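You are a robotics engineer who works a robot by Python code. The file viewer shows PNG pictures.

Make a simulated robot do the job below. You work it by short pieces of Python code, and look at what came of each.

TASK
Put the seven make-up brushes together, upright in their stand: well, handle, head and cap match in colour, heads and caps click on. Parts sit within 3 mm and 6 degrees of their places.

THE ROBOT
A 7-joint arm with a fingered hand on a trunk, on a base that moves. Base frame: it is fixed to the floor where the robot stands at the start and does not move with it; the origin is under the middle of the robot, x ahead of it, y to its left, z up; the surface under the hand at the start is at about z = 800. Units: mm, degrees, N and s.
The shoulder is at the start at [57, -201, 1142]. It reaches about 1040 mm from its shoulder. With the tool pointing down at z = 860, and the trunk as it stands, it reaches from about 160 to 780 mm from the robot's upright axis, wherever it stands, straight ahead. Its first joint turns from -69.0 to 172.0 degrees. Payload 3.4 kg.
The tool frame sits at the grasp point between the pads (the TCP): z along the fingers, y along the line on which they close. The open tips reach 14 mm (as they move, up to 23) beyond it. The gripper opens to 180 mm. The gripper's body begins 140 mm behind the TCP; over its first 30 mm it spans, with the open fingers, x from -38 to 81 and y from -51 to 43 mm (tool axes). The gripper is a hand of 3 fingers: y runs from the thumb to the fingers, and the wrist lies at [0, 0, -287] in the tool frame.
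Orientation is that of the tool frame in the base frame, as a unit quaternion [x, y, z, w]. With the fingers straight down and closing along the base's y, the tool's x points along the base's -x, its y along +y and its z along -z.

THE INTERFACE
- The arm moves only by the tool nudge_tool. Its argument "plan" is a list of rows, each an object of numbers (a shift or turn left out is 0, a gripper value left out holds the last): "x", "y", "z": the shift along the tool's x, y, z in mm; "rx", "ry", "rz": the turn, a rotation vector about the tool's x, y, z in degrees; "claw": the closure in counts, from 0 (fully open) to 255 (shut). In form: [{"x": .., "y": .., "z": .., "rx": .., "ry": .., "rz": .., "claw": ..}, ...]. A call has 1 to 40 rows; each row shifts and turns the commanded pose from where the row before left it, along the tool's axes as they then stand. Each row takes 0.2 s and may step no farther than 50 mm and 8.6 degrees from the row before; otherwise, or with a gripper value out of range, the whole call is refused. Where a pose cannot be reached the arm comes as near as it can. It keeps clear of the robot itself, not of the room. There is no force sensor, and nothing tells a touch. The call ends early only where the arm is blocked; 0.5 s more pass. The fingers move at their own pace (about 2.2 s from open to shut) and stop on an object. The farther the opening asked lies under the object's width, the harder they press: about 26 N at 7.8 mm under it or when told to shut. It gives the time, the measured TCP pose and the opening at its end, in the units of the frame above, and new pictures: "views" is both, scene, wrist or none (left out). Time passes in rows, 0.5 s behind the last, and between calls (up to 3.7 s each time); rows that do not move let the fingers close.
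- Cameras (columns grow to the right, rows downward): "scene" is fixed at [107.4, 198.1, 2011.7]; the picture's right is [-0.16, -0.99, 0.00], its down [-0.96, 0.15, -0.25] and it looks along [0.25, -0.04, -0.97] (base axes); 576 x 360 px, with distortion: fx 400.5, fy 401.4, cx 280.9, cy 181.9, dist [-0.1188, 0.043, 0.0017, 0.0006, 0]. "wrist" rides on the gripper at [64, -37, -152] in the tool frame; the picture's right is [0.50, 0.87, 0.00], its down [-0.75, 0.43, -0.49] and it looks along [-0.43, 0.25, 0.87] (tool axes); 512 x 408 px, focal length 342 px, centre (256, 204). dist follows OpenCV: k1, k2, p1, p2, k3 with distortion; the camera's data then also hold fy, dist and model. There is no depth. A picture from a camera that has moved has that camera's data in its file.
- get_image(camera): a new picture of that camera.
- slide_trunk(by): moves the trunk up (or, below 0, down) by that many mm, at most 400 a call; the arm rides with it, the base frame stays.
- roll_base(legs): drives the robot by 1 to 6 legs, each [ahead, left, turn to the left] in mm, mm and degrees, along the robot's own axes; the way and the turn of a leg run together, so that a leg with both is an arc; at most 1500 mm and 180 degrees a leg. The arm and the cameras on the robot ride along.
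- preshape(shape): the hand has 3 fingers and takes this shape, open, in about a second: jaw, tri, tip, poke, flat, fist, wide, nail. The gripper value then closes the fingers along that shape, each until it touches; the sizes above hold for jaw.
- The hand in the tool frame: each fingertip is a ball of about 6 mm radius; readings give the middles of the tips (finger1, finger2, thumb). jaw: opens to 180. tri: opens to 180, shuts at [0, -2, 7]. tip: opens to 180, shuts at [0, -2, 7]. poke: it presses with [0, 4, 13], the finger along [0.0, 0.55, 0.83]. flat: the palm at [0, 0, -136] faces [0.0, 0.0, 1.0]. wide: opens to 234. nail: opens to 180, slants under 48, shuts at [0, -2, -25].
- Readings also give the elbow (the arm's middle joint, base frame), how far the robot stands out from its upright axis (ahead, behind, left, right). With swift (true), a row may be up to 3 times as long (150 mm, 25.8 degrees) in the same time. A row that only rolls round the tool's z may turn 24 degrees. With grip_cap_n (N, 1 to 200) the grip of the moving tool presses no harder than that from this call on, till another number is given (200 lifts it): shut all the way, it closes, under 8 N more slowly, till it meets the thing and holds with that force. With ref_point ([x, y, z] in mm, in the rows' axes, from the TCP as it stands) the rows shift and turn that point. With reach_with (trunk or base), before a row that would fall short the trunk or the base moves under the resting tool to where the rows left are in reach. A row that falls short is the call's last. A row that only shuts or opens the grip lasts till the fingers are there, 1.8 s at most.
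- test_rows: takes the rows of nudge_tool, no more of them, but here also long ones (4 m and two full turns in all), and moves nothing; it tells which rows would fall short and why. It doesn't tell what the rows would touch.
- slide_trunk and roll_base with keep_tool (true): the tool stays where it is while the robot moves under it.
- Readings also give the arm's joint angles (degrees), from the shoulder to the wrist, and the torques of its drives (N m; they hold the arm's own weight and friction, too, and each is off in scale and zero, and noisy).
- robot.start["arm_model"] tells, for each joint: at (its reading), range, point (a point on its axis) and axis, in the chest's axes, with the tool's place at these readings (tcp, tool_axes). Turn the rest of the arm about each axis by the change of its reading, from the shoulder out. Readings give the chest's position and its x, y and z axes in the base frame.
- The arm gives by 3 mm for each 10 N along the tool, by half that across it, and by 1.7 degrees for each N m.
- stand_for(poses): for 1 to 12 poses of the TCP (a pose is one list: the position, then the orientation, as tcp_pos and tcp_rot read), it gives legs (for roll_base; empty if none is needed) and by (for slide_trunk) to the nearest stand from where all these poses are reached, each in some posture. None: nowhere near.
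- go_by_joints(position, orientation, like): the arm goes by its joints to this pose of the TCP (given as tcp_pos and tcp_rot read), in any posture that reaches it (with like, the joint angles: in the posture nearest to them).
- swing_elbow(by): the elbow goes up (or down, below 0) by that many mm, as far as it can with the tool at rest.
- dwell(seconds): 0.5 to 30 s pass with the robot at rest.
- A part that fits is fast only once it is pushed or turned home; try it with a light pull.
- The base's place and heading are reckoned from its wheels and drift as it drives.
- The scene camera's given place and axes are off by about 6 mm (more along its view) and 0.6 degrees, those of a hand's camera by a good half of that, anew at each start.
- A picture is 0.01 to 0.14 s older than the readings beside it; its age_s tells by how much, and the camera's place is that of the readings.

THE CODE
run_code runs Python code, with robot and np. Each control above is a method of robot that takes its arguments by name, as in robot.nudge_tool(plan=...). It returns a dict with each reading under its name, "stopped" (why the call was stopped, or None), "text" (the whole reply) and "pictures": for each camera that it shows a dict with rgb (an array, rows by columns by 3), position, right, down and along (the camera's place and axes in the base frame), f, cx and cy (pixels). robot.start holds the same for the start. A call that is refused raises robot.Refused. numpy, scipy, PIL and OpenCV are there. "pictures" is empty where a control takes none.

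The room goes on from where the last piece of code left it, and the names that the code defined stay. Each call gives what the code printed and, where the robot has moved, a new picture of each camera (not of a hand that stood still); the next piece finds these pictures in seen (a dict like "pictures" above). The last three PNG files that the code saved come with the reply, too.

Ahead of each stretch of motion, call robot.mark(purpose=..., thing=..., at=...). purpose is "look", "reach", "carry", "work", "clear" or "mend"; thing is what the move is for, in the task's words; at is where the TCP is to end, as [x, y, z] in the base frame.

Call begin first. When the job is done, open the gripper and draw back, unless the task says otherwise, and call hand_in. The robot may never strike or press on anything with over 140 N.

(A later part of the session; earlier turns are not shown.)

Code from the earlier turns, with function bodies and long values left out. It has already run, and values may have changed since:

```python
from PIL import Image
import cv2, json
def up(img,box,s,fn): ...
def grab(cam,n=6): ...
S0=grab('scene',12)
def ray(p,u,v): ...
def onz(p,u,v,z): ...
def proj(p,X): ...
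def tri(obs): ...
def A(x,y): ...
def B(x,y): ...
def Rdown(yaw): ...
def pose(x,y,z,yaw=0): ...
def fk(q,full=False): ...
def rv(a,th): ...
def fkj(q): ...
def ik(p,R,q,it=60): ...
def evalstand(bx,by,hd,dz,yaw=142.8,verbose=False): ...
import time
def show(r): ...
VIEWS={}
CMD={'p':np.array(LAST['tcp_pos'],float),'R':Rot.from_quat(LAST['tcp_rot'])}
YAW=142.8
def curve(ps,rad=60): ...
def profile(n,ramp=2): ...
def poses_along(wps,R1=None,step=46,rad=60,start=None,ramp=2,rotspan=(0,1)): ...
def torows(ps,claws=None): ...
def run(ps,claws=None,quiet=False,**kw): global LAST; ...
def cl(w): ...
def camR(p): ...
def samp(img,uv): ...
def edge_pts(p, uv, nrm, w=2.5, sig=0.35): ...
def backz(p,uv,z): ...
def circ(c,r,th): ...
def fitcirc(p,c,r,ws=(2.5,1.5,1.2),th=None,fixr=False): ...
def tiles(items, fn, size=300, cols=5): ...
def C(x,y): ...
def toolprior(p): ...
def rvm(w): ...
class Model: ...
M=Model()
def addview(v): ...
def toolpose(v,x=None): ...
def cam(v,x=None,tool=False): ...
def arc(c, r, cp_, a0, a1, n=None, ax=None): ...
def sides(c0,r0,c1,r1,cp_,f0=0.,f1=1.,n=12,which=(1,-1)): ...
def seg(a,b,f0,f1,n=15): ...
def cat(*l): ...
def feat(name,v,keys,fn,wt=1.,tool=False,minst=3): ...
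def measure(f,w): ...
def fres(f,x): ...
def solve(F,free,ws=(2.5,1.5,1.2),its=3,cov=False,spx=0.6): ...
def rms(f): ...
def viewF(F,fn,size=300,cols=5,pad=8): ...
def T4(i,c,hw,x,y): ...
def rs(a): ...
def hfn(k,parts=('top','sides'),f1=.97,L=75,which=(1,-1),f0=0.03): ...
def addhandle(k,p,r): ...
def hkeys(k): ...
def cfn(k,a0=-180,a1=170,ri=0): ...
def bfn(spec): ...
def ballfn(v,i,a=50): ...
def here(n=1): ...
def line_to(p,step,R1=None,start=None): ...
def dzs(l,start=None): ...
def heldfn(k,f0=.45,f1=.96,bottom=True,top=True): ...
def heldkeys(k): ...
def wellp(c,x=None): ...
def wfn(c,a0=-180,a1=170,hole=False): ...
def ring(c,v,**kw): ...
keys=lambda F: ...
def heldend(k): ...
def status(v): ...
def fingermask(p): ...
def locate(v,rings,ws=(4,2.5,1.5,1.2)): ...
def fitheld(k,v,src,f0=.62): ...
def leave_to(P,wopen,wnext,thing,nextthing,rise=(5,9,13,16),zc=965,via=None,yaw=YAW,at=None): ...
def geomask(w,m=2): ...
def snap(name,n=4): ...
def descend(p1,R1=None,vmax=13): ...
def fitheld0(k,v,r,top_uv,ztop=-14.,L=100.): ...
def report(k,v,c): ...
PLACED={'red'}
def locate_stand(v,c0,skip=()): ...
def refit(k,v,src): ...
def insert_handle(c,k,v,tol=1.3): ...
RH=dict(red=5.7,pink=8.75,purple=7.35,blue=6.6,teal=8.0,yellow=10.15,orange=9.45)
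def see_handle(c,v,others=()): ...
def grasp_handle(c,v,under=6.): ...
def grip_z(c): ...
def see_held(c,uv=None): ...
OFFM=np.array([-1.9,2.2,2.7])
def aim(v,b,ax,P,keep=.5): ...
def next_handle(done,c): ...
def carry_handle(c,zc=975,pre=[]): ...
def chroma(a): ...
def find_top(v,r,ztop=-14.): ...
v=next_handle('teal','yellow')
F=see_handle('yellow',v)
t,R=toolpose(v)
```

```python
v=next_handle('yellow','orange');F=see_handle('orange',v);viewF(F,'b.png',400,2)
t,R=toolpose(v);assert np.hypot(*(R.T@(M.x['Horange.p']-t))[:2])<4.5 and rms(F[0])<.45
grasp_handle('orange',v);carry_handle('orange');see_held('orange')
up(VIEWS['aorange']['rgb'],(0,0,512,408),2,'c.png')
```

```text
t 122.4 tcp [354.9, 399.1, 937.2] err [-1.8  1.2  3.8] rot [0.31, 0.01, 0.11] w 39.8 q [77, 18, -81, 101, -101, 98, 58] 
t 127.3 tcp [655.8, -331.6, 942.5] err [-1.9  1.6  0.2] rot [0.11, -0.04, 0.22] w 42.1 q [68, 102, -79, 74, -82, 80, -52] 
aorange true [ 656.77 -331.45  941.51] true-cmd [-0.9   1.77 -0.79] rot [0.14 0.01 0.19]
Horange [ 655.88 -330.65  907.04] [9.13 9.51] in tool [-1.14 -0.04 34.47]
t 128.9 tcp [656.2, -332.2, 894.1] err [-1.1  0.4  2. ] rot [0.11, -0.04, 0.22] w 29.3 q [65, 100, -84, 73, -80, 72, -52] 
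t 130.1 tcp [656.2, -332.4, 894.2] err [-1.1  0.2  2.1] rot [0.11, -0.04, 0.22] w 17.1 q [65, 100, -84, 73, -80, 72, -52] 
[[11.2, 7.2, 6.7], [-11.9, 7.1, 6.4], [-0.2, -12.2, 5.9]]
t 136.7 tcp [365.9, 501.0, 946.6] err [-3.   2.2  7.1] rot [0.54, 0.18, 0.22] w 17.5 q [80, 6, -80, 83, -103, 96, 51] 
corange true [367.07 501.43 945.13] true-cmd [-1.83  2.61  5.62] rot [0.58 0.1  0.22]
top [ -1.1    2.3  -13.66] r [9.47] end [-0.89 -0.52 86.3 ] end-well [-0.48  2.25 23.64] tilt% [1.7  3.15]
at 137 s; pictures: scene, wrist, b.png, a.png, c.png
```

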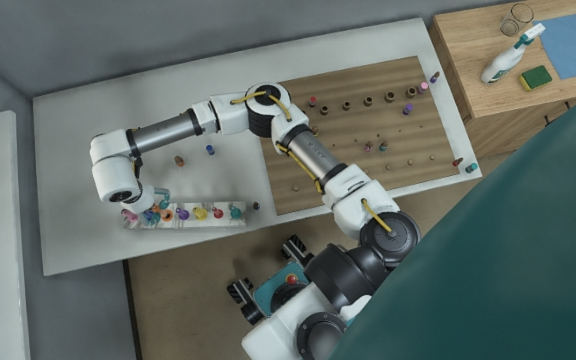

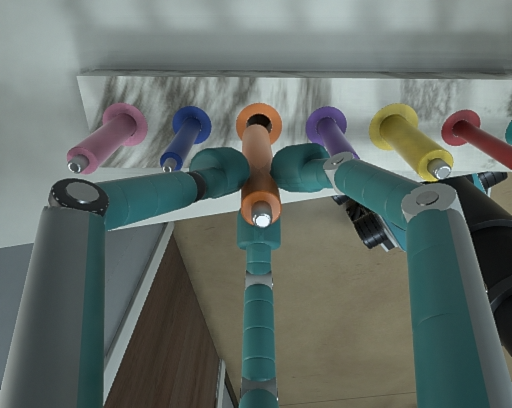

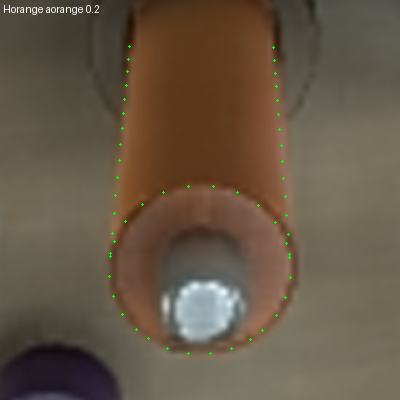

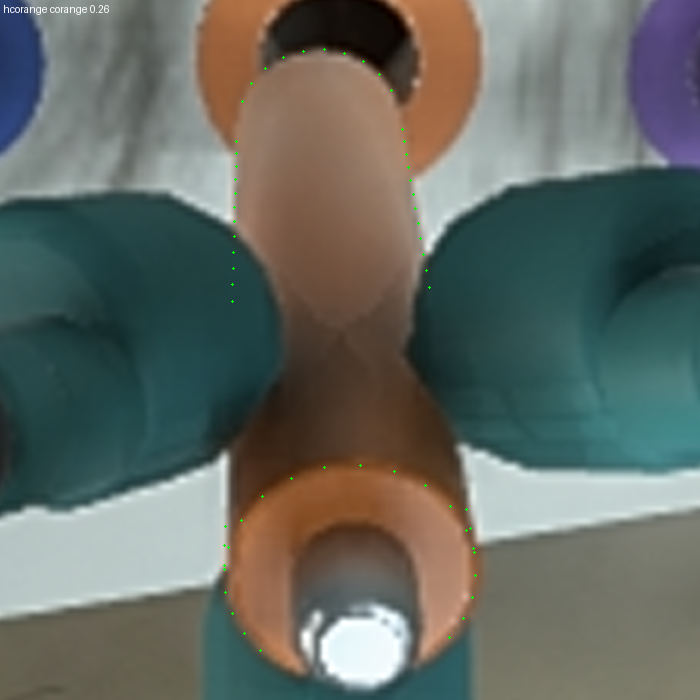

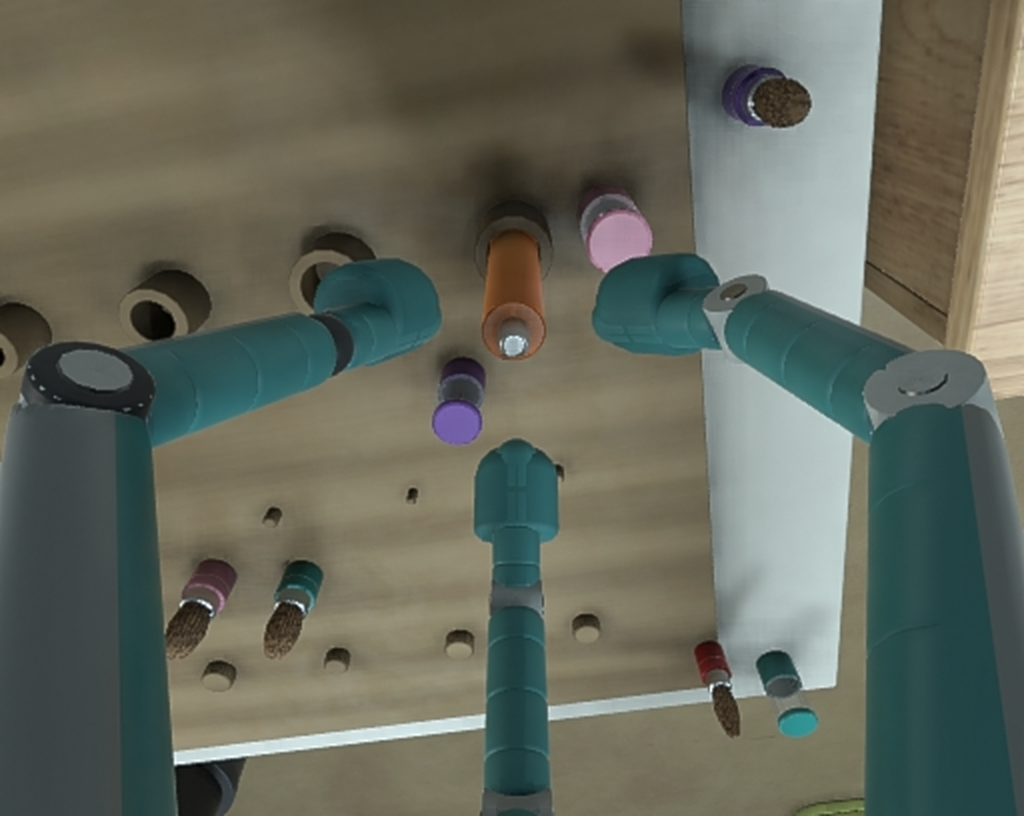

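```python
insert_handle('orange','hcorange','corange')
V=VIEWS
def at(v,X,hw,lab): return (V[v],proj(cam(v),X)[0],hw,[],lab+' '+v)
tiles([at('v3',[358,233,825],28,'bh'),at('v10',[358,233,825],28,'bh'),at('eyellow',[358,233,815],28,'bh'),at('v8',[358,233,825],36,'bh'),
 at('gpink',[565,17,828],40,'yh'),at('apurple',[565,17,828],32,'yh'),at('gpurple',[565,17,828],40,'yh'),at('ayellow',[480,-152,828],30,'pinkh'),
 at('gyellow',[480,-152,828],34,'pinkh'),at('gyellow',[476,-199,828],34,'tealh'),at('gorange',[385,-420,828],34,'redh'),at('gorange',[690,-432,825],40,'purpleh')],'b.png',400,4)
```

```text
t 137.9 tcp [369.3, 501.1, 925.8] err [-1.6  1.6  6. ] rot [0.21, 0.05, 0.11] w 17.5 q [78, 5, -81, 79, -103, 96, 49] 
end-well [ 1.04 -0.33  4.49]
t 139.9 tcp [370.0, 502.2, 895.3] err [-0.   2.4  5.7] rot [0.21, 0.05, 0.11] w 17.4 q [76, 5, -83, 78, -105, 94, 49] 
top in hand [ -0.77   1.93 -13.78] top-well [ 0.92  0.34 73.26]
at 140 s; pictures: scene, wrist, a.png, b.png
```

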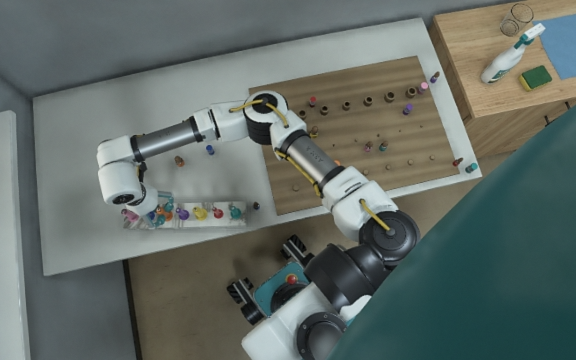

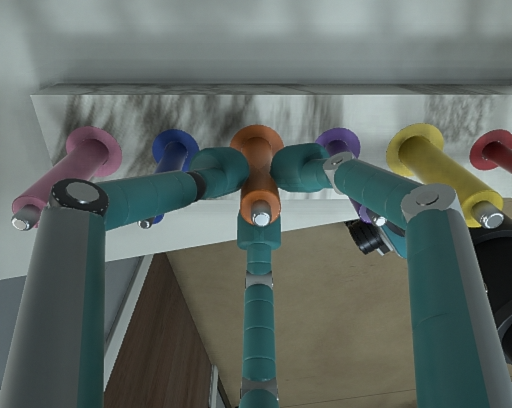

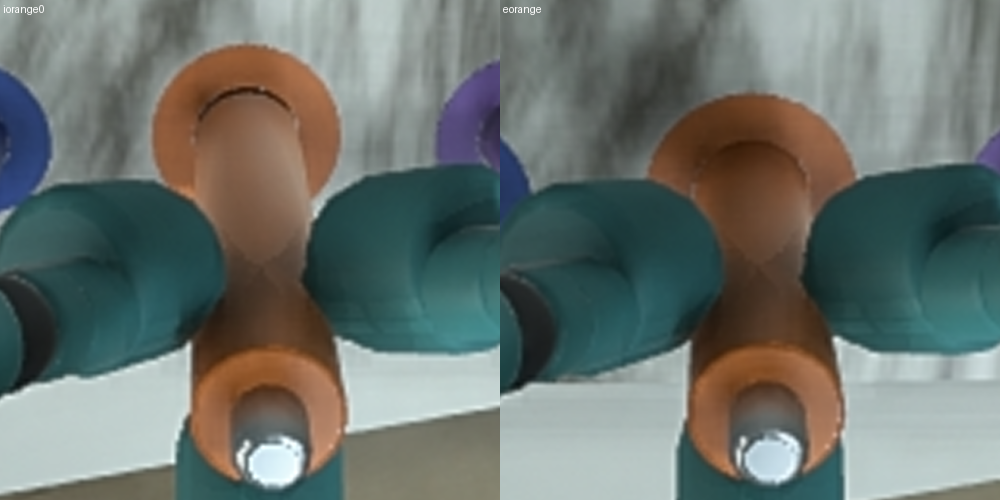

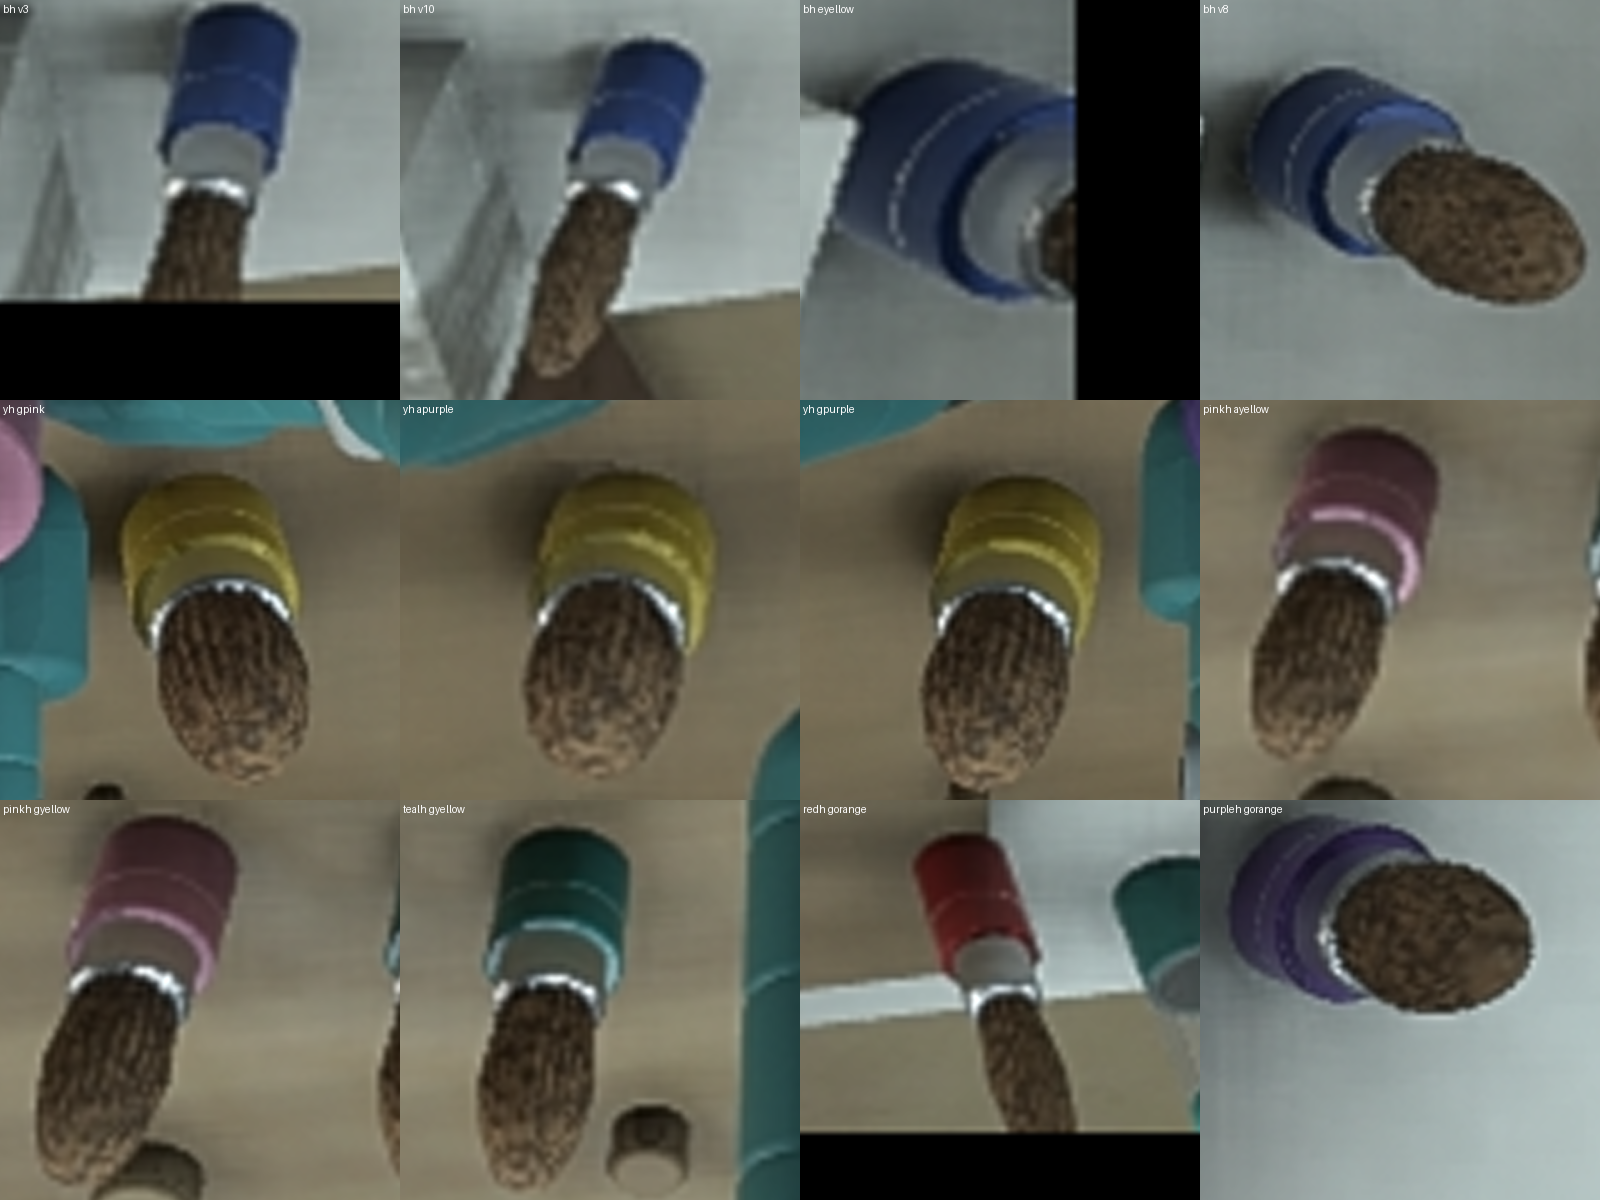

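```python
def ellsil(c,a,b,cp_,ax,a0=-110,a1=110,n=22):
    ax=ax/np.linalg.norm(ax);S=a*np.eye(3)+(b-a)*np.outer(ax,ax);Si=np.linalg.inv(S);q=Si@(cp_-c);D=np.linalg.norm(q);d=q/D
    e1=ax-d*(d@ax);e1/=np.linalg.norm(e1);e2=np.cross(d,e1);th=np.radians(np.linspace(a0,a1,n))[:,None];rr=np.sqrt(1-1/D**2)
    return c+(d/D+rr*(np.cos(th)*e1+np.sin(th)*e2))@S,(lambda T:T/np.linalg.norm(T,axis=1)[:,None])((-np.sin(th)*e1+np.cos(th)*e2)@S)
M.add('hh',[20,28,42,17.],6)
def headfn(k,c,parts=('bot','cs','sh','tuft'),sgn=1):
    def fn(x,cp_):
        p=x[k+'.p'];ax=sgn*np.r_[x[k+'.a']/100,1];ax=ax/np.linalg.norm(ax);rc,rf,rt=x['R'+c];hc,hf,ht,b=x['hh'];o=[]
        if 'bot' in parts: o.append(arc(p,rc,cp_,105,255,12,ax))
        if 'cs' in parts: o.append(sides(p,rc,p+ax*hc,rc,cp_,.05,.9,6))
        if 'sh' in parts: o.append(arc(p+ax*hc,rc,cp_,120,240,8,ax))
        if 'fb' in parts: o.append(arc(p+ax*hc,rf,cp_,125,235,8,ax))
        if 'ft' in parts: o.append(arc(p+ax*hf,rf,cp_,125,235,8,ax))
        if 'tuft' in parts: o.append(ellsil(p+ax*ht,rt,b,cp_,ax,-95,95))
        return cat(*o)
    return fn
def headkeys(k,c): return [k+'.p',k+'.a','R'+c,'hh']
for c in RH: M.add('R'+c,[RH[c]+1.2,RH[c]-.3,RH[c]-.3],1.5)
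def T4b(i,v,X,hw,x,y): return T4(i,proj(cam(v),X)[0],hw,x,y)
tipb=tri([(cam('v10'),*T4b(1,'v10',[358,233,825],28,547,368)),(cam('v8'),*T4b(3,'v8',[358,233,825],36,1570,262)),(cam('v1'),*T4(7,(390,294),24,1468,742))]);print(tipb)
tipy=tri([(cam('gpink'),*T4b(4,'gpink',[565,17,828],40,245,760)),(cam('gpurple'),*T4b(6,'gpurple',[565,17,828],40,980,765)),(cam('v0'),*C(1050,462))]);print(tipy)
def addhead(c,xy,z,zs=2):
    M.add('D'+c+'.p',[xy[0],xy[1],z],[8,8,zs]);M.add('D'+c+'.a',[0,0],.01)
addhead('blue',tipb[0],800);addhead('yellow',tipy[0],806,1)
M.x['hh'][:]=[19,27,40,16]
FB=[feat('Dblue',v,headkeys('Dblue','blue'),headfn('Dblue','blue')) for v in('v1','v2','v3','v10','v5','v7','v8','cteal','eteal','cyellow')]
FY=[feat('Dyellow',v,headkeys('Dyellow','yellow'),headfn('Dyellow','yellow')) for v in('v0','v1','v10','gpink','apurple','gpurple')]
viewF(FB+FY,'a.png',300,6)
```

```text
(array([359.14, 230.44, 856.16]), [0.5, 0.3, 0.6])
(array([560.7 ,  14.75, 860.74]), [0.6, 1.9, 2.4])
at 140 s; pictures: a.png
```

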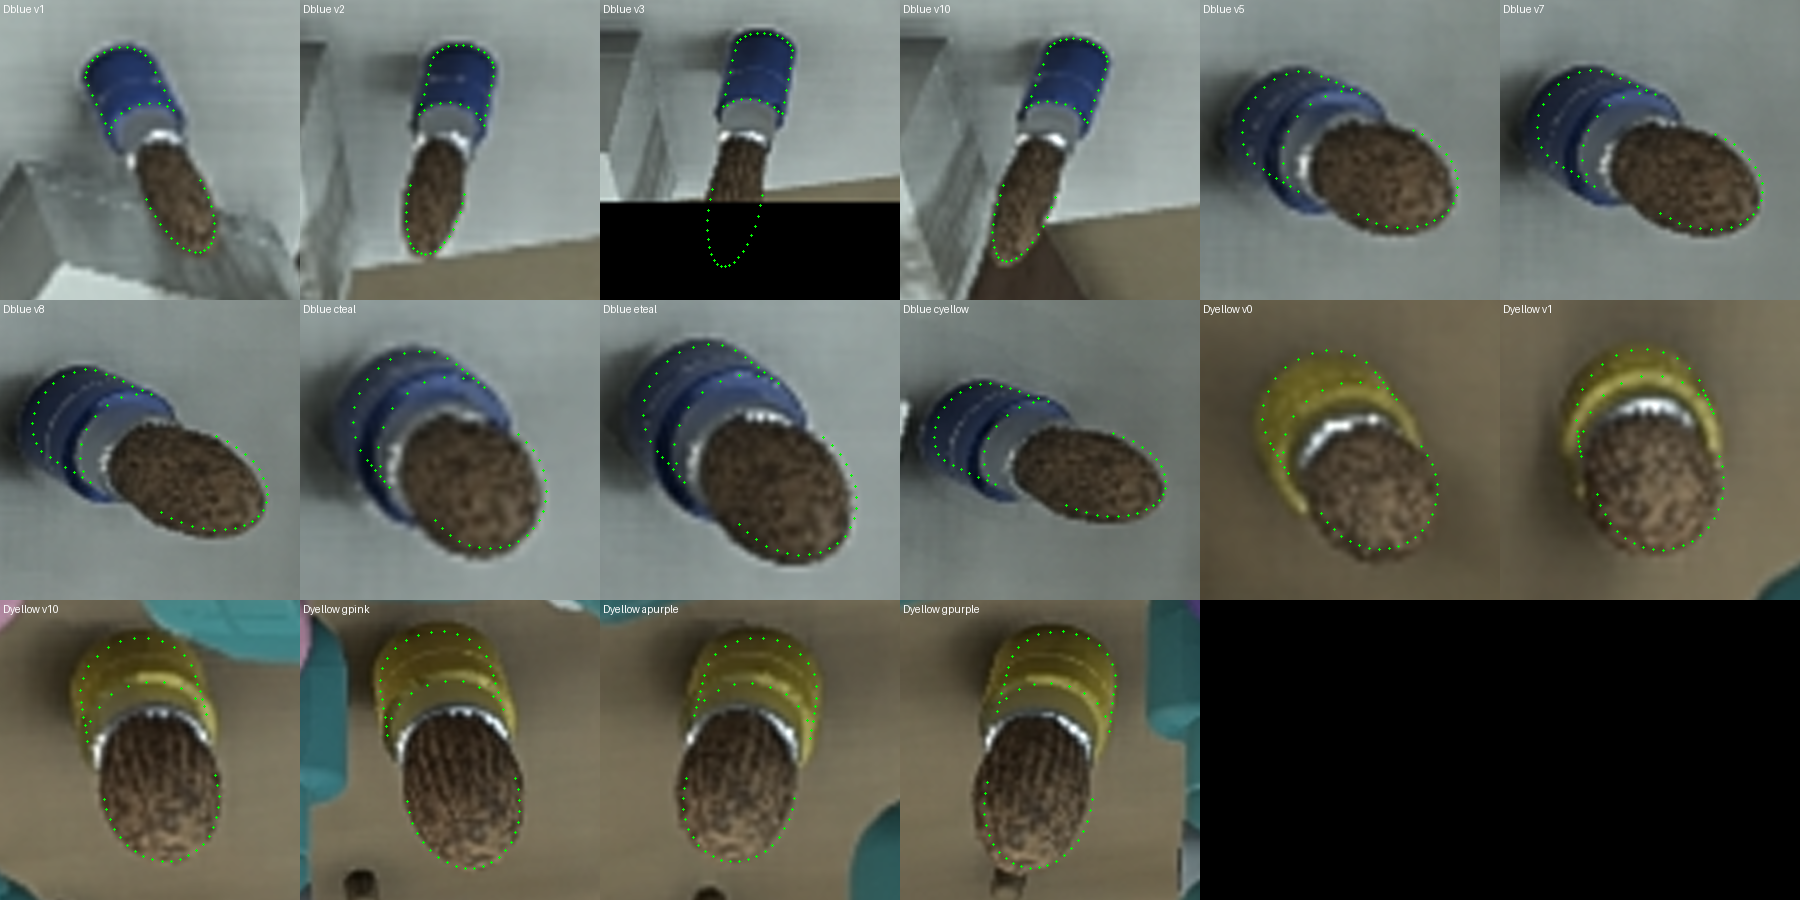

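```python
for c in RH: M.add('R'+c,[RH[c]+2.6,RH[c]+.5,RH[c]+.1],1.5)
for v in ('gpink','apurple','gpurple','ablue','gblue','ateal','gteal','ayellow','gyellow','aorange','gorange'):
    cm=cam(v);F=[]
    for k,a in(('ocap',95),('ycap',95),('Peg2',175)):
        uv=proj(cm,M.x[k+'.p'])[0]
        if 12<uv[0]<500 and 12<uv[1]<396 and not V[v]['mask'][int(uv[1]),int(uv[0])]: F.append(feat(k,v,[k+'.p',k+'.r'],cfn(k,-a,a)))
    if F: solve(F,['V'+v],ws=(3,2,1.5))
solve(FB+FY,['Dblue.p','Dyellow.p'],ws=(3,2))
FB=[feat('Dblue',f['v'],headkeys('Dblue','blue'),headfn('Dblue','blue',('bot','cs','tuft')+(('fb',) if f['v'] in('v1','v2','v3','v10') else ()))) for f in FB]
FY=[feat('Dyellow',f['v'],headkeys('Dyellow','yellow'),headfn('Dyellow','yellow',('bot','cs','tuft'))) for f in FY]
solve(FB+FY,['Dblue.p','Dyellow.p','hh','Rblue','Ryellow'],ws=(2.5,2,1.5,1.2))
t0=time.time();sd=solve(M.F,keys(M.F)+['mount'],ws=(1.5,1.2),its=2);print(time.time()-t0)
for k in['mount','stand','board','Dblue.p','Dyellow.p','hh','Rblue','Ryellow','Hpink.p','ycap.p','ocap.p']: print(k,M.x[k],sd[k])
viewF(FB+FY,'a.png',300,6)
```

```text
5.76315712928772
mount [-0.77 -4.39 -1.18 -0.04  0.11 -0.16] [0.36 0.36 0.53 0.04 0.03 0.04]
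stand [341.35 294.58  82.81  51.97 835.39] [0.4  0.38 0.04 0.05 0.57]
board [760.62 201.99 319.75 173.03 805.78  93.78  94.3 ] [ 0.63  0.56 19.95  1.4   0.72  0.11 20.  ]
Dblue.p [358.65 231.51 799.37] [0.39 0.38 0.56]
Dyellow.p [562.21  15.3  806.36] [0.36 0.35 0.52]
hh [18.85 28.   38.07 19.34] [0.65 6.   0.72 0.83]
Rblue [9.1  7.53 6.88] [0.05 0.66 0.06]
Ryellow [12.64 10.65 10.51] [0.07 1.5  0.09]
Hpink.p [630.08  42.7  906.65] [0.37 0.37 0.53]
ycap.p [576.28 119.56 850.08] [0.38 0.4  0.6 ]
ocap.p [440.89 -27.79 850.7 ] [0.4  0.35 0.53]
at 140 s; pictures: a.png
```

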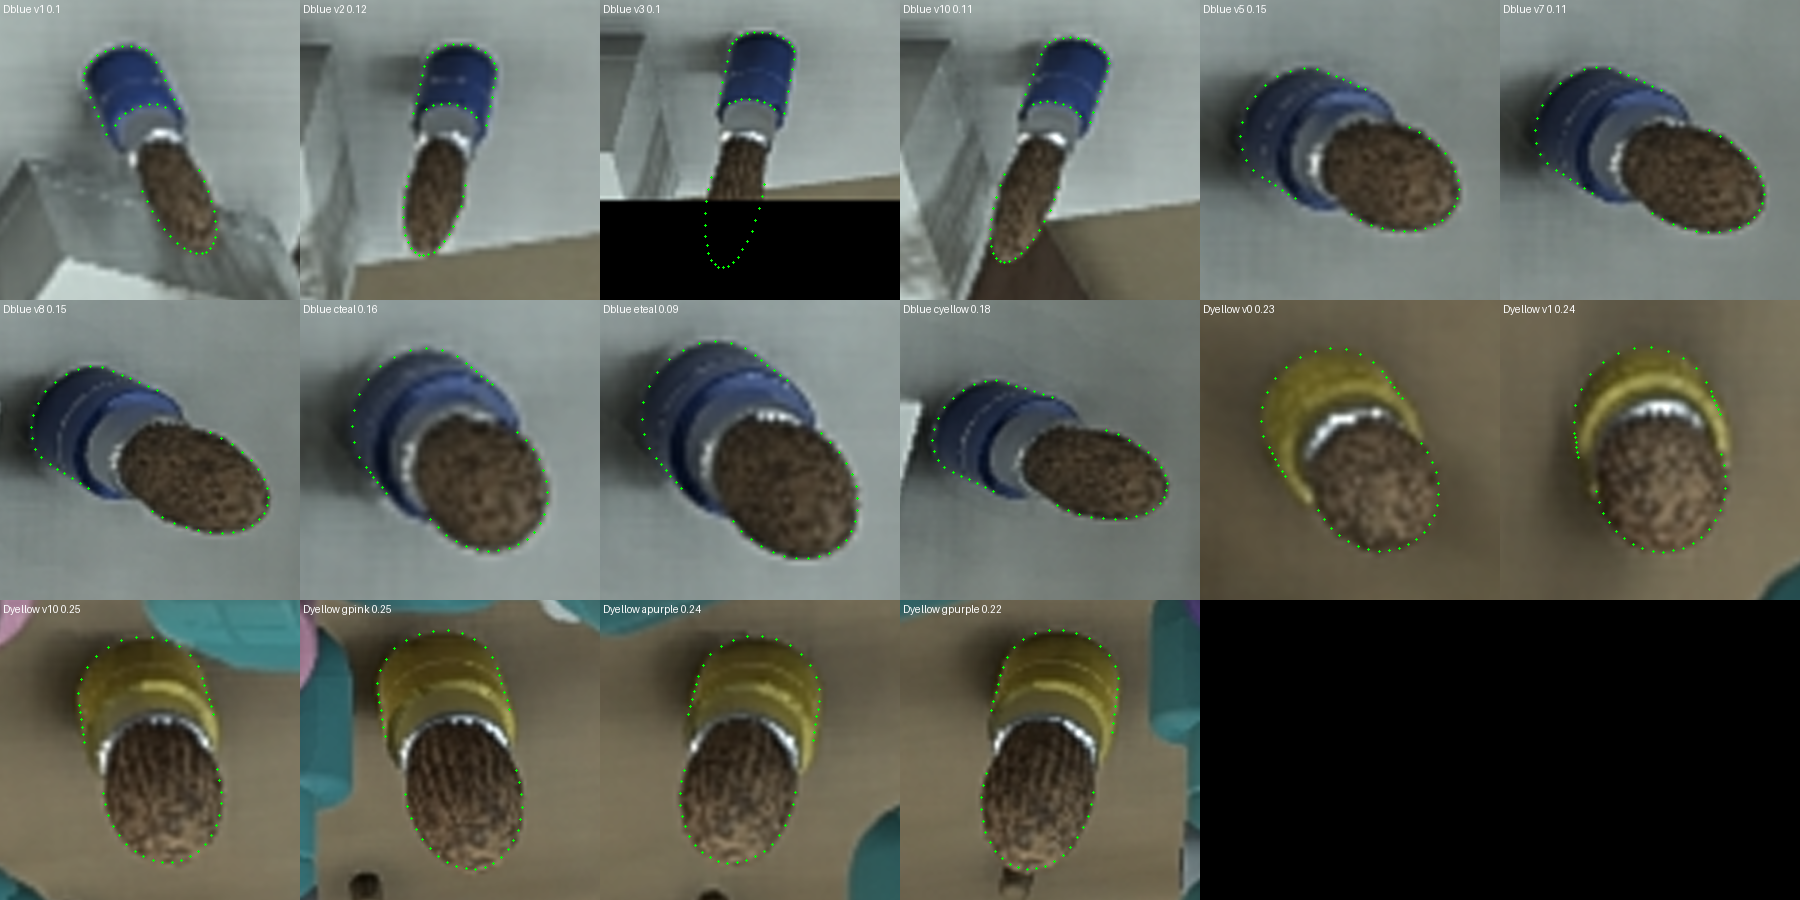

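```python
M.add('hh',[18.9,27.,38.1,19.3],[.3,.5,.3,.3])
for c in RH:
    if c not in('blue','yellow'): M.add('R'+c,[RH[c]+2.5,RH[c]+.8,RH[c]+.3],.3)
def C2(x,y): return (x/2-.5,y/2-.5)
ZB,ZT=806.1,799.6
ini={'pink':(onz(cam('ayellow'),*C2(330,612),ZB+42),ZB,('ayellow','gyellow','apurple','aorange')),
 'teal':(onz(cam('ayellow'),*C2(427,612),ZB+42),ZB,('ayellow','gyellow','ateal','aorange')),
 'red':(onz(cam('aorange'),*C2(727,713),ZB+42),ZB,('aorange','gorange')),
 'purple':(onz(cam('aorange'),*C2(784,103),ZT+40),ZT,('aorange','gorange','ayellow')),
 'orange':(onz(cam('v1'),*C(709,1158),ZT+42),ZT,('v1',))}
FF=[]
for c,(p,z,vs) in ini.items():
    addhead(c,p,z,.4 if c!='red' else 3);F=[feat('D'+c,v,headkeys('D'+c,c),headfn('D'+c,c,('bot','cs','tuft'))) for v in vs]
    solve(F,['D'+c+'.p'],ws=(4,3,2));solve(F,['D'+c+'.p','R'+c],ws=(1.5,1.2));FF+=F;print(c,p,M.x['D'+c+'.p'],M.x['R'+c])
viewF(FF,'a.png',300,5)
```

```text
pink [ 485.83 -144.76  848.1 ] [ 488.51 -144.67  807.22] [10.96  9.55  9.12]
teal [ 479.95 -192.98  848.1 ] [ 482.12 -192.83  806.78] [10.4   8.8   8.34]
red [ 393.07 -417.33  848.1 ] [ 395.72 -417.32  807.62] [8.14 6.5  5.97]
purple [ 699.69 -428.26  839.6 ] [ 699.24 -428.49  799.52] [9.85 8.15 7.57]
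orange [537.34 452.36 841.6 ] [537.55 451.31 799.57] [11.92 10.25  9.7 ]
at 140 s; pictures: a.png
```

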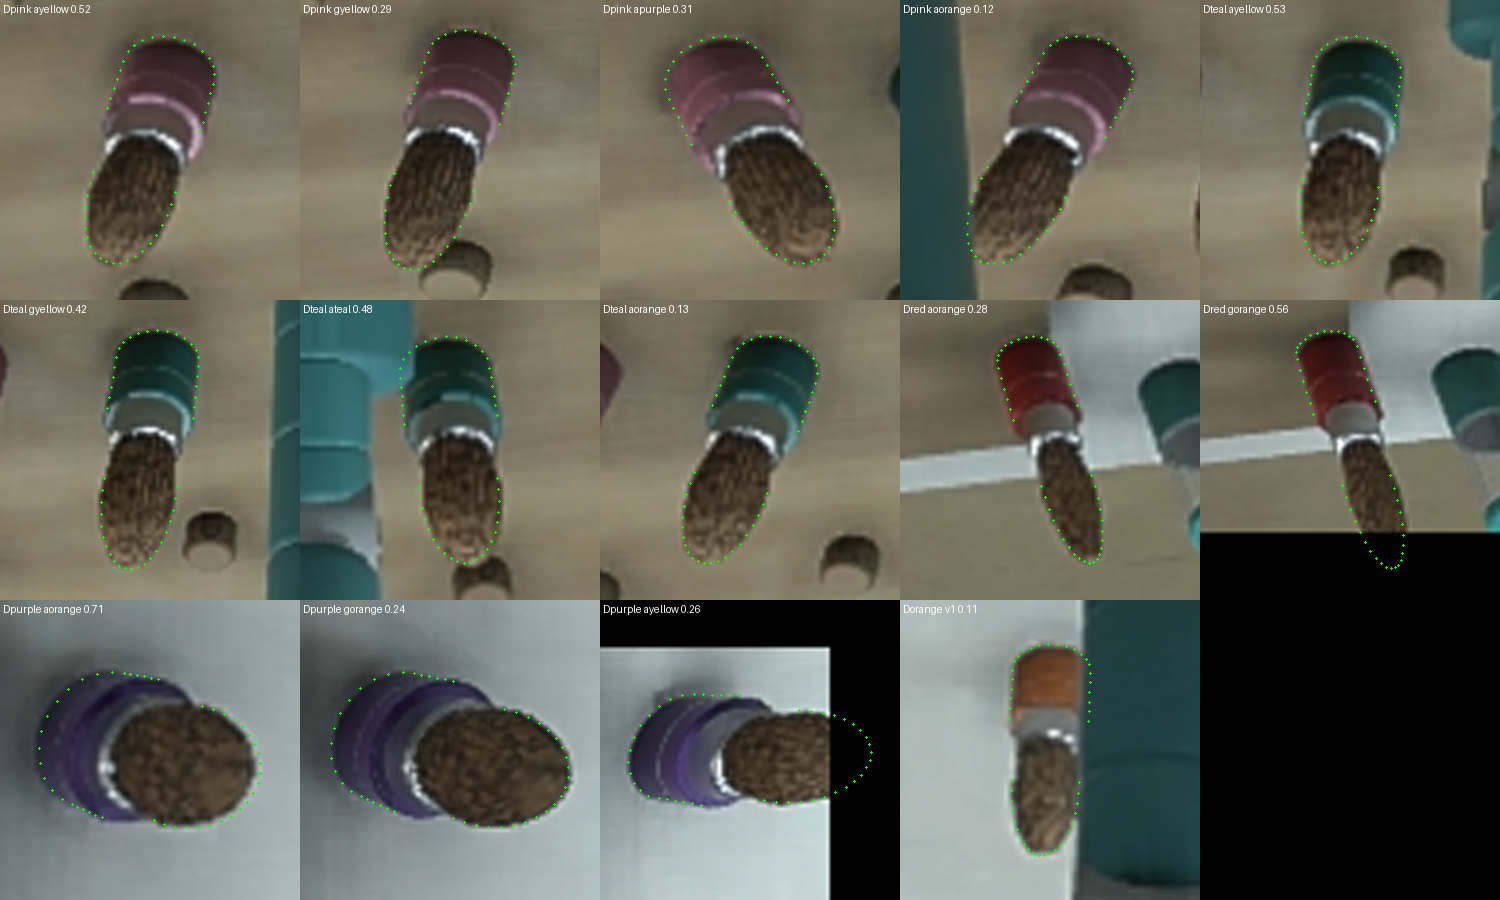

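```python
PLACED.add('orange')
def RC(c): return M.x['R'+c][0]
def go_head(c,wrel,thing,zc=965,rise=(5,9,13,16),yaw=YAW,via=None,tag=''):
    p=M.x['D'+c+'.p']
    ps,ps2=leave_to(p+[0,0,83]-OFFM,0,0,thing,'',zc=zc,rise=rise,yaw=yaw,via=via)
    run(ps,{0:cl(wrel)});snap('r'+tag+thing.replace(' ',''))
    robot.mark(purpose='reach',thing=c+' head',at=(p+[0,0,18]).round().tolist())
    run(ps2,{3:cl(2*RC(c)+22)});v='ad'+c;snap(v);return v
def see_head(c,v,ws=(5,3,2,1.2),parts=('bot','cs','tuft')):
    k='D'+c;M.F=[f for f in M.F if not(f['name']==k)]
    z=ZT if c in('blue','orange','purple') else ZB
    M.add(k+'.p',np.r_[M.x[k+'.p'][:2],z],[8,8,.8])
    f=feat(k,v,headkeys(k,c),headfn(k,c,parts));solve([f],[k+'.p'],ws=ws);M.F.remove(f)
    status(v);t,R=toolpose(v);print(k,M.x[k+'.p'],'in tool',R.T@(M.x[k+'.p']-t),rms(f));return f
v=go_head('orange',2*RH['orange']+18,'orange handle');f=see_head('orange',v);viewF([f],'a.png',600,1)
up(V['rorangehandle']['rgb'],(0,60,512,260),3,'b.png')
```

```text
t 142.3 tcp [369.1, 501.6, 938.2] err [-0.9  1.8  5.6] rot [0.21, 0.05, 0.11] w 36.8 q [79, 5, -81, 80, -102, 97, 50] 
t 144.3 tcp [538.6, 452.6, 885.5] err [-0.9  3.5  5.6] rot [0.47, -0.04, 0.22] w 46.5 q [77, 17, -81, 69, -104, 89, 27] 
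adorange true [538.69 452.76 884.24] true-cmd [-0.77  3.64  4.37] rot [ 0.46 -0.02  0.2 ]
Dorange [537.76 452.42 799.6 ] in tool [-0.15  1.38 84.64] 0.25
at 145 s; pictures: scene, wrist, a.png, b.png
```

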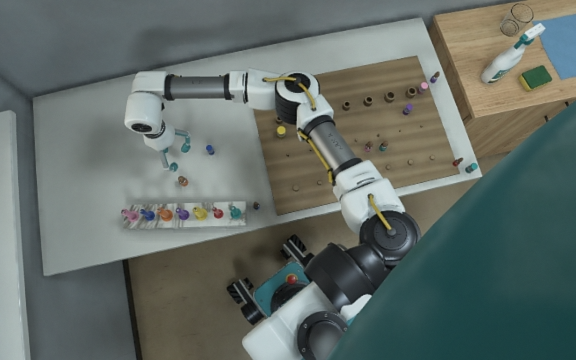

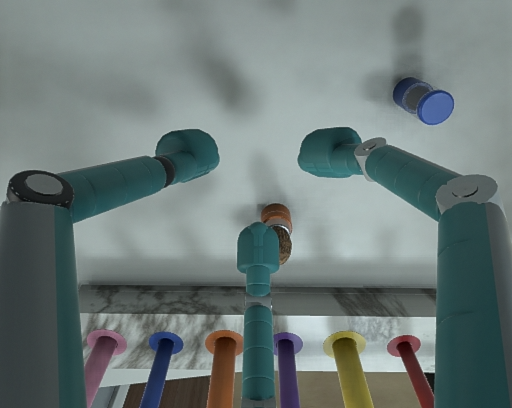

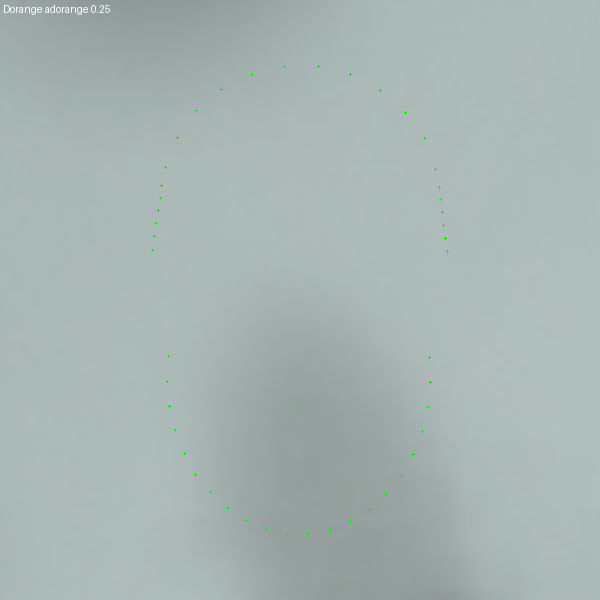

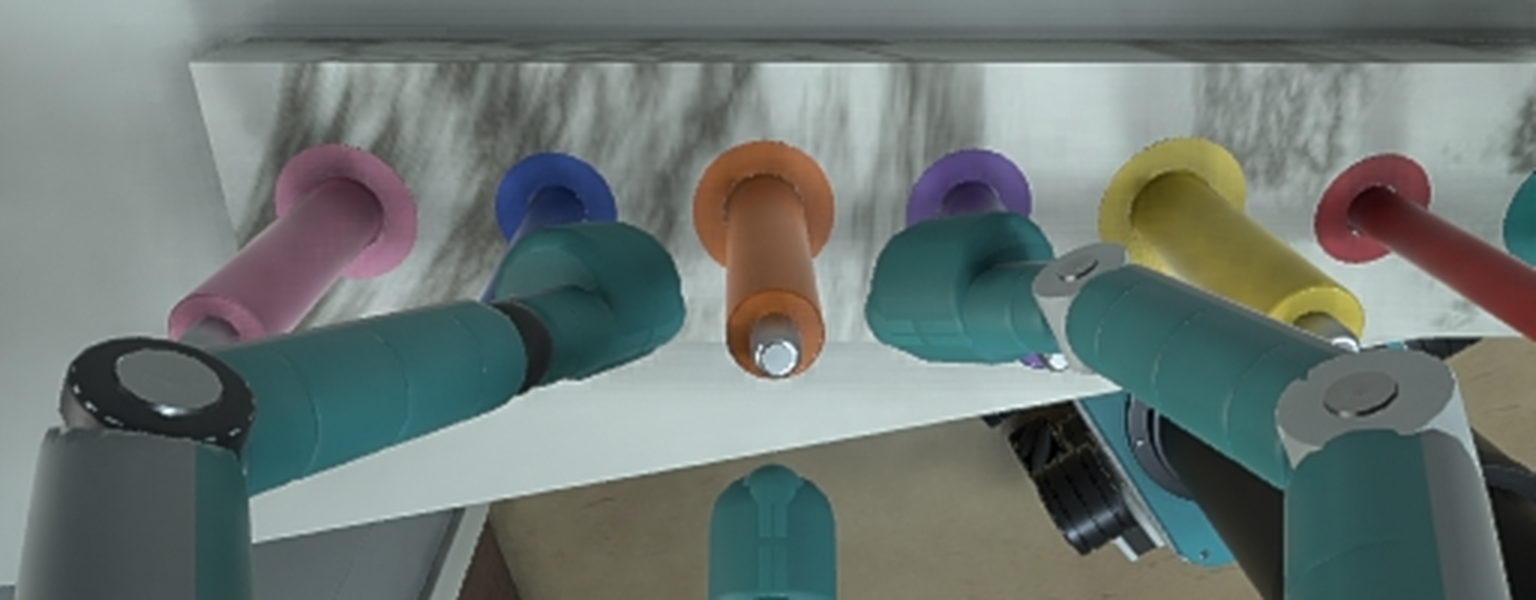

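```python
v='adorange';F=locate_stand(v,'orange');status(v)
M.x['Dorange.p'][:]=onz(cam(v),276.5,215,ZT);print(M.x['Dorange.p'])
f=see_head('orange',v);viewF([f],'a.png',500,1)
S2=grab('scene',6)
Image.fromarray(np.vstack([cv2.resize(s['rgb'][40:240,110:490],None,fx=4,fy=4,interpolation=cv2.INTER_CUBIC) for s in(S0,S2)])).save('b.png')
```

```text
adorange true [538.52 452.26 884.81] true-cmd [-0.93  3.15  4.94] rot [0.49 0.01 0.23]
[471.79 444.69 799.6 ]
adorange true [538.52 452.26 884.81] true-cmd [-0.93  3.15  4.94] rot [0.49 0.01 0.23]
Dorange [471.25 445.83 799.64] in tool [-49.44  46.17  85.12] 0.11
at 145 s; pictures: a.png, b.png
```

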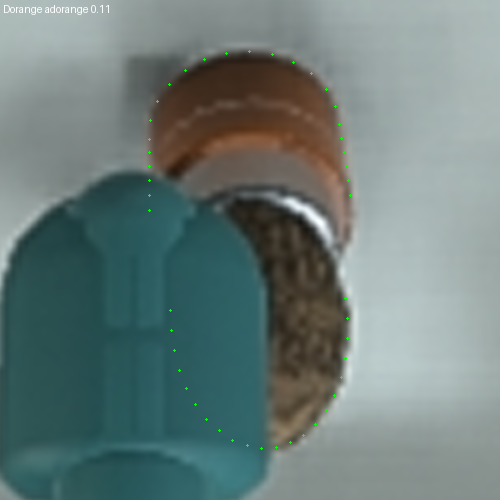

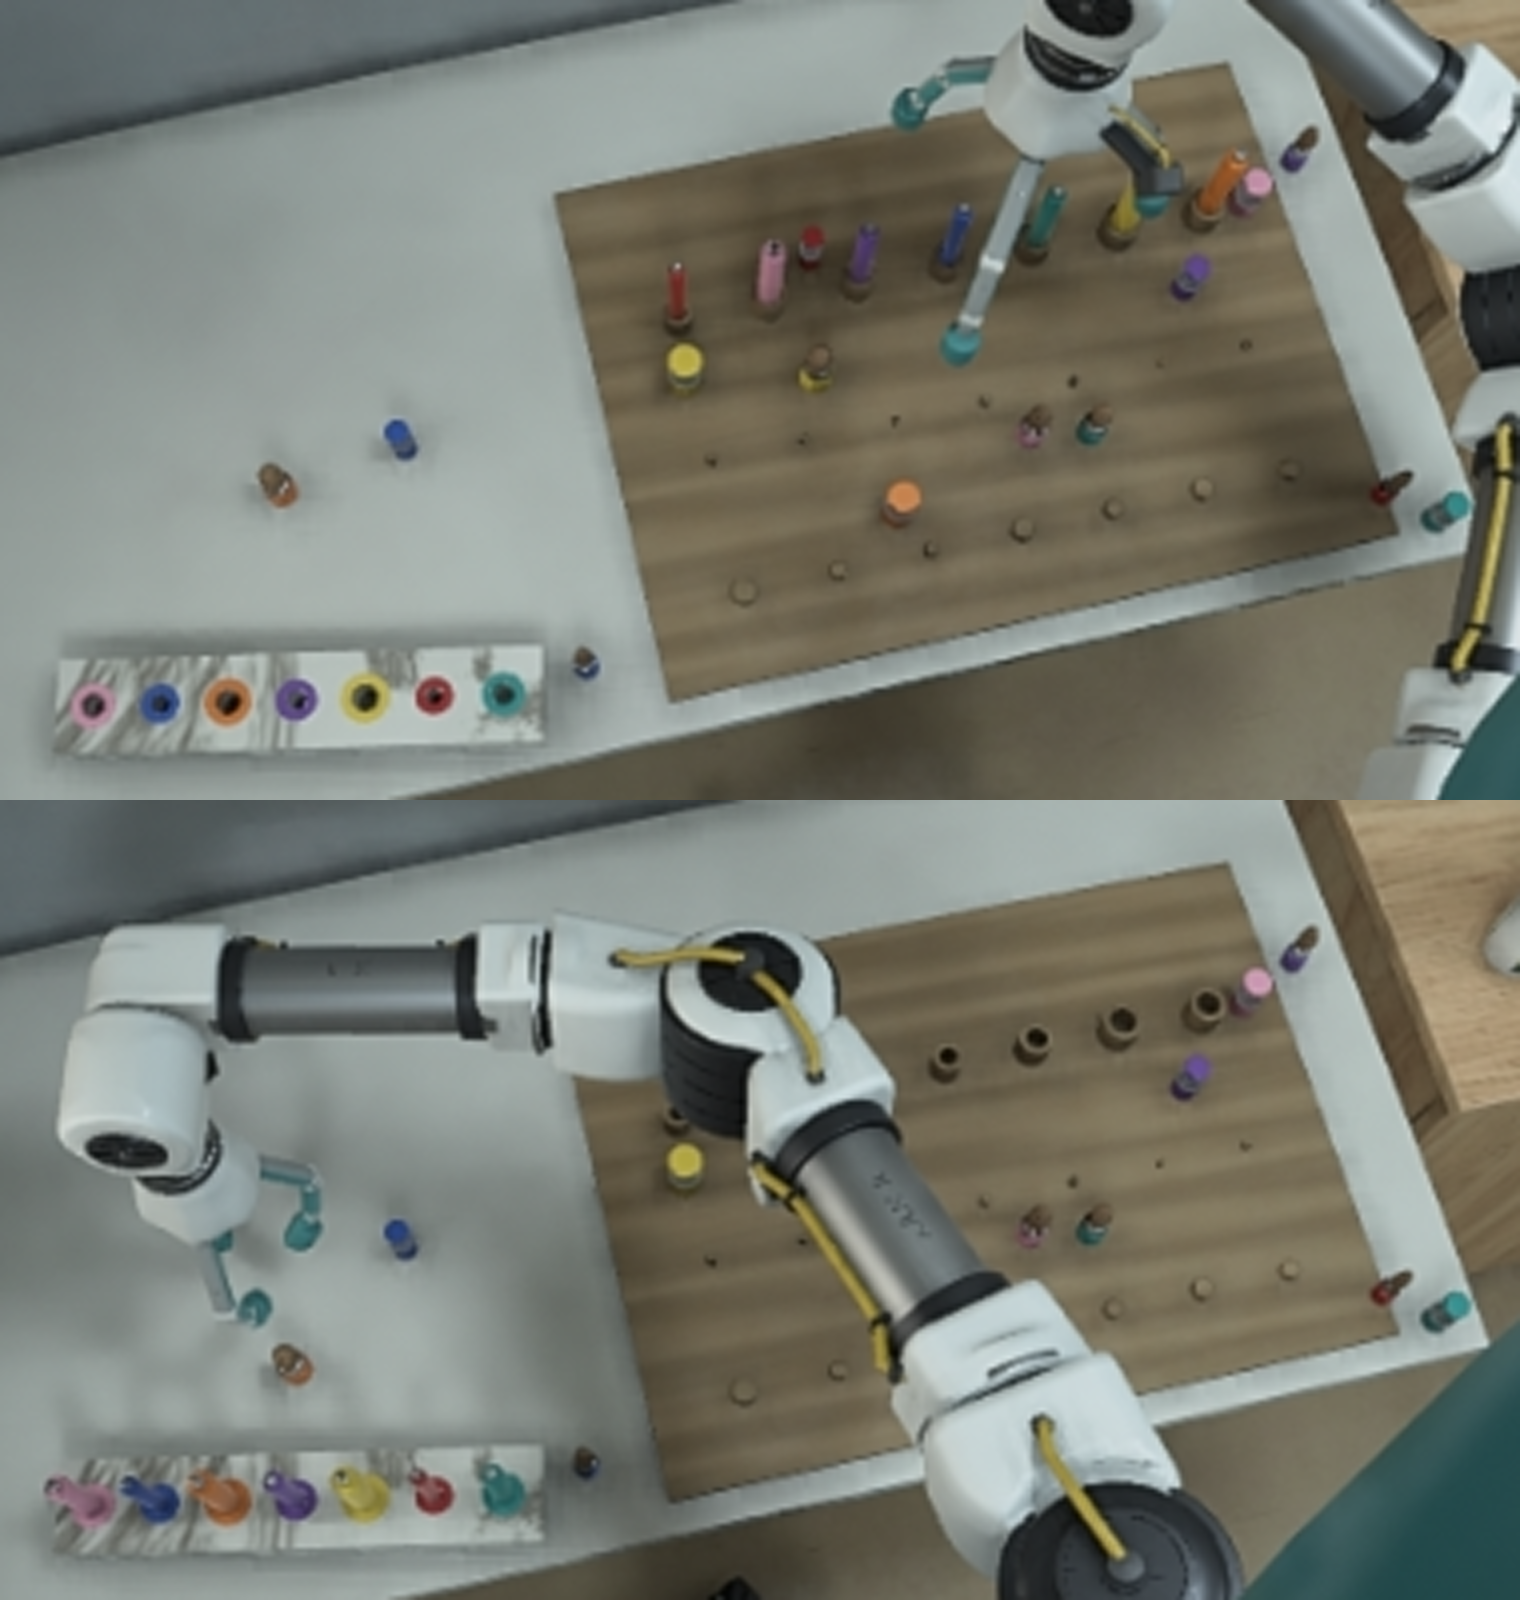

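```python
GZ=17.5
OFFM=np.array([-1.5,2.4,3.5])
robot.mark(purpose='reach',thing='orange head',at=[471,446,817])
p1,R1=aim('adorange',np.array([0,.8,GZ]),np.array([0,0,1.]),M.x['Dorange.p'],keep=.7)
ps=poses_along([np.r_[p1[:2],CMD['p'][2]],np.r_[p1[:2],CMD['p'][2]-12]],R1,step=22,rad=12,ramp=1)
ps+=line_to(p1+[0,0,4],12,start=ps[-1])+[(p1,R1)]
run(ps,{len(ps)-2:cl(2*RC('orange')+12)});snap('bdorange');f=see_head('orange','bdorange',ws=(3,2,1.2));viewF([f],'a.png',700,1,pad=25)
```

```text
t 147.2 tcp [470.2, 447.2, 818.9] err [-2.6  3.7  6.3] rot [0.56, 0.22, 0.22] w 35.5 q [71, 16, -85, 76, -108, 85, 36] 
bdorange true [471.08 446.96 818.27] true-cmd [-1.75  3.42  5.65] rot [0.52 0.21 0.23]
Dorange [471.16 445.87 799.74] in tool [ 0.78  0.8  18.53] 0.14
at 147 s; pictures: scene, wrist, a.png
```

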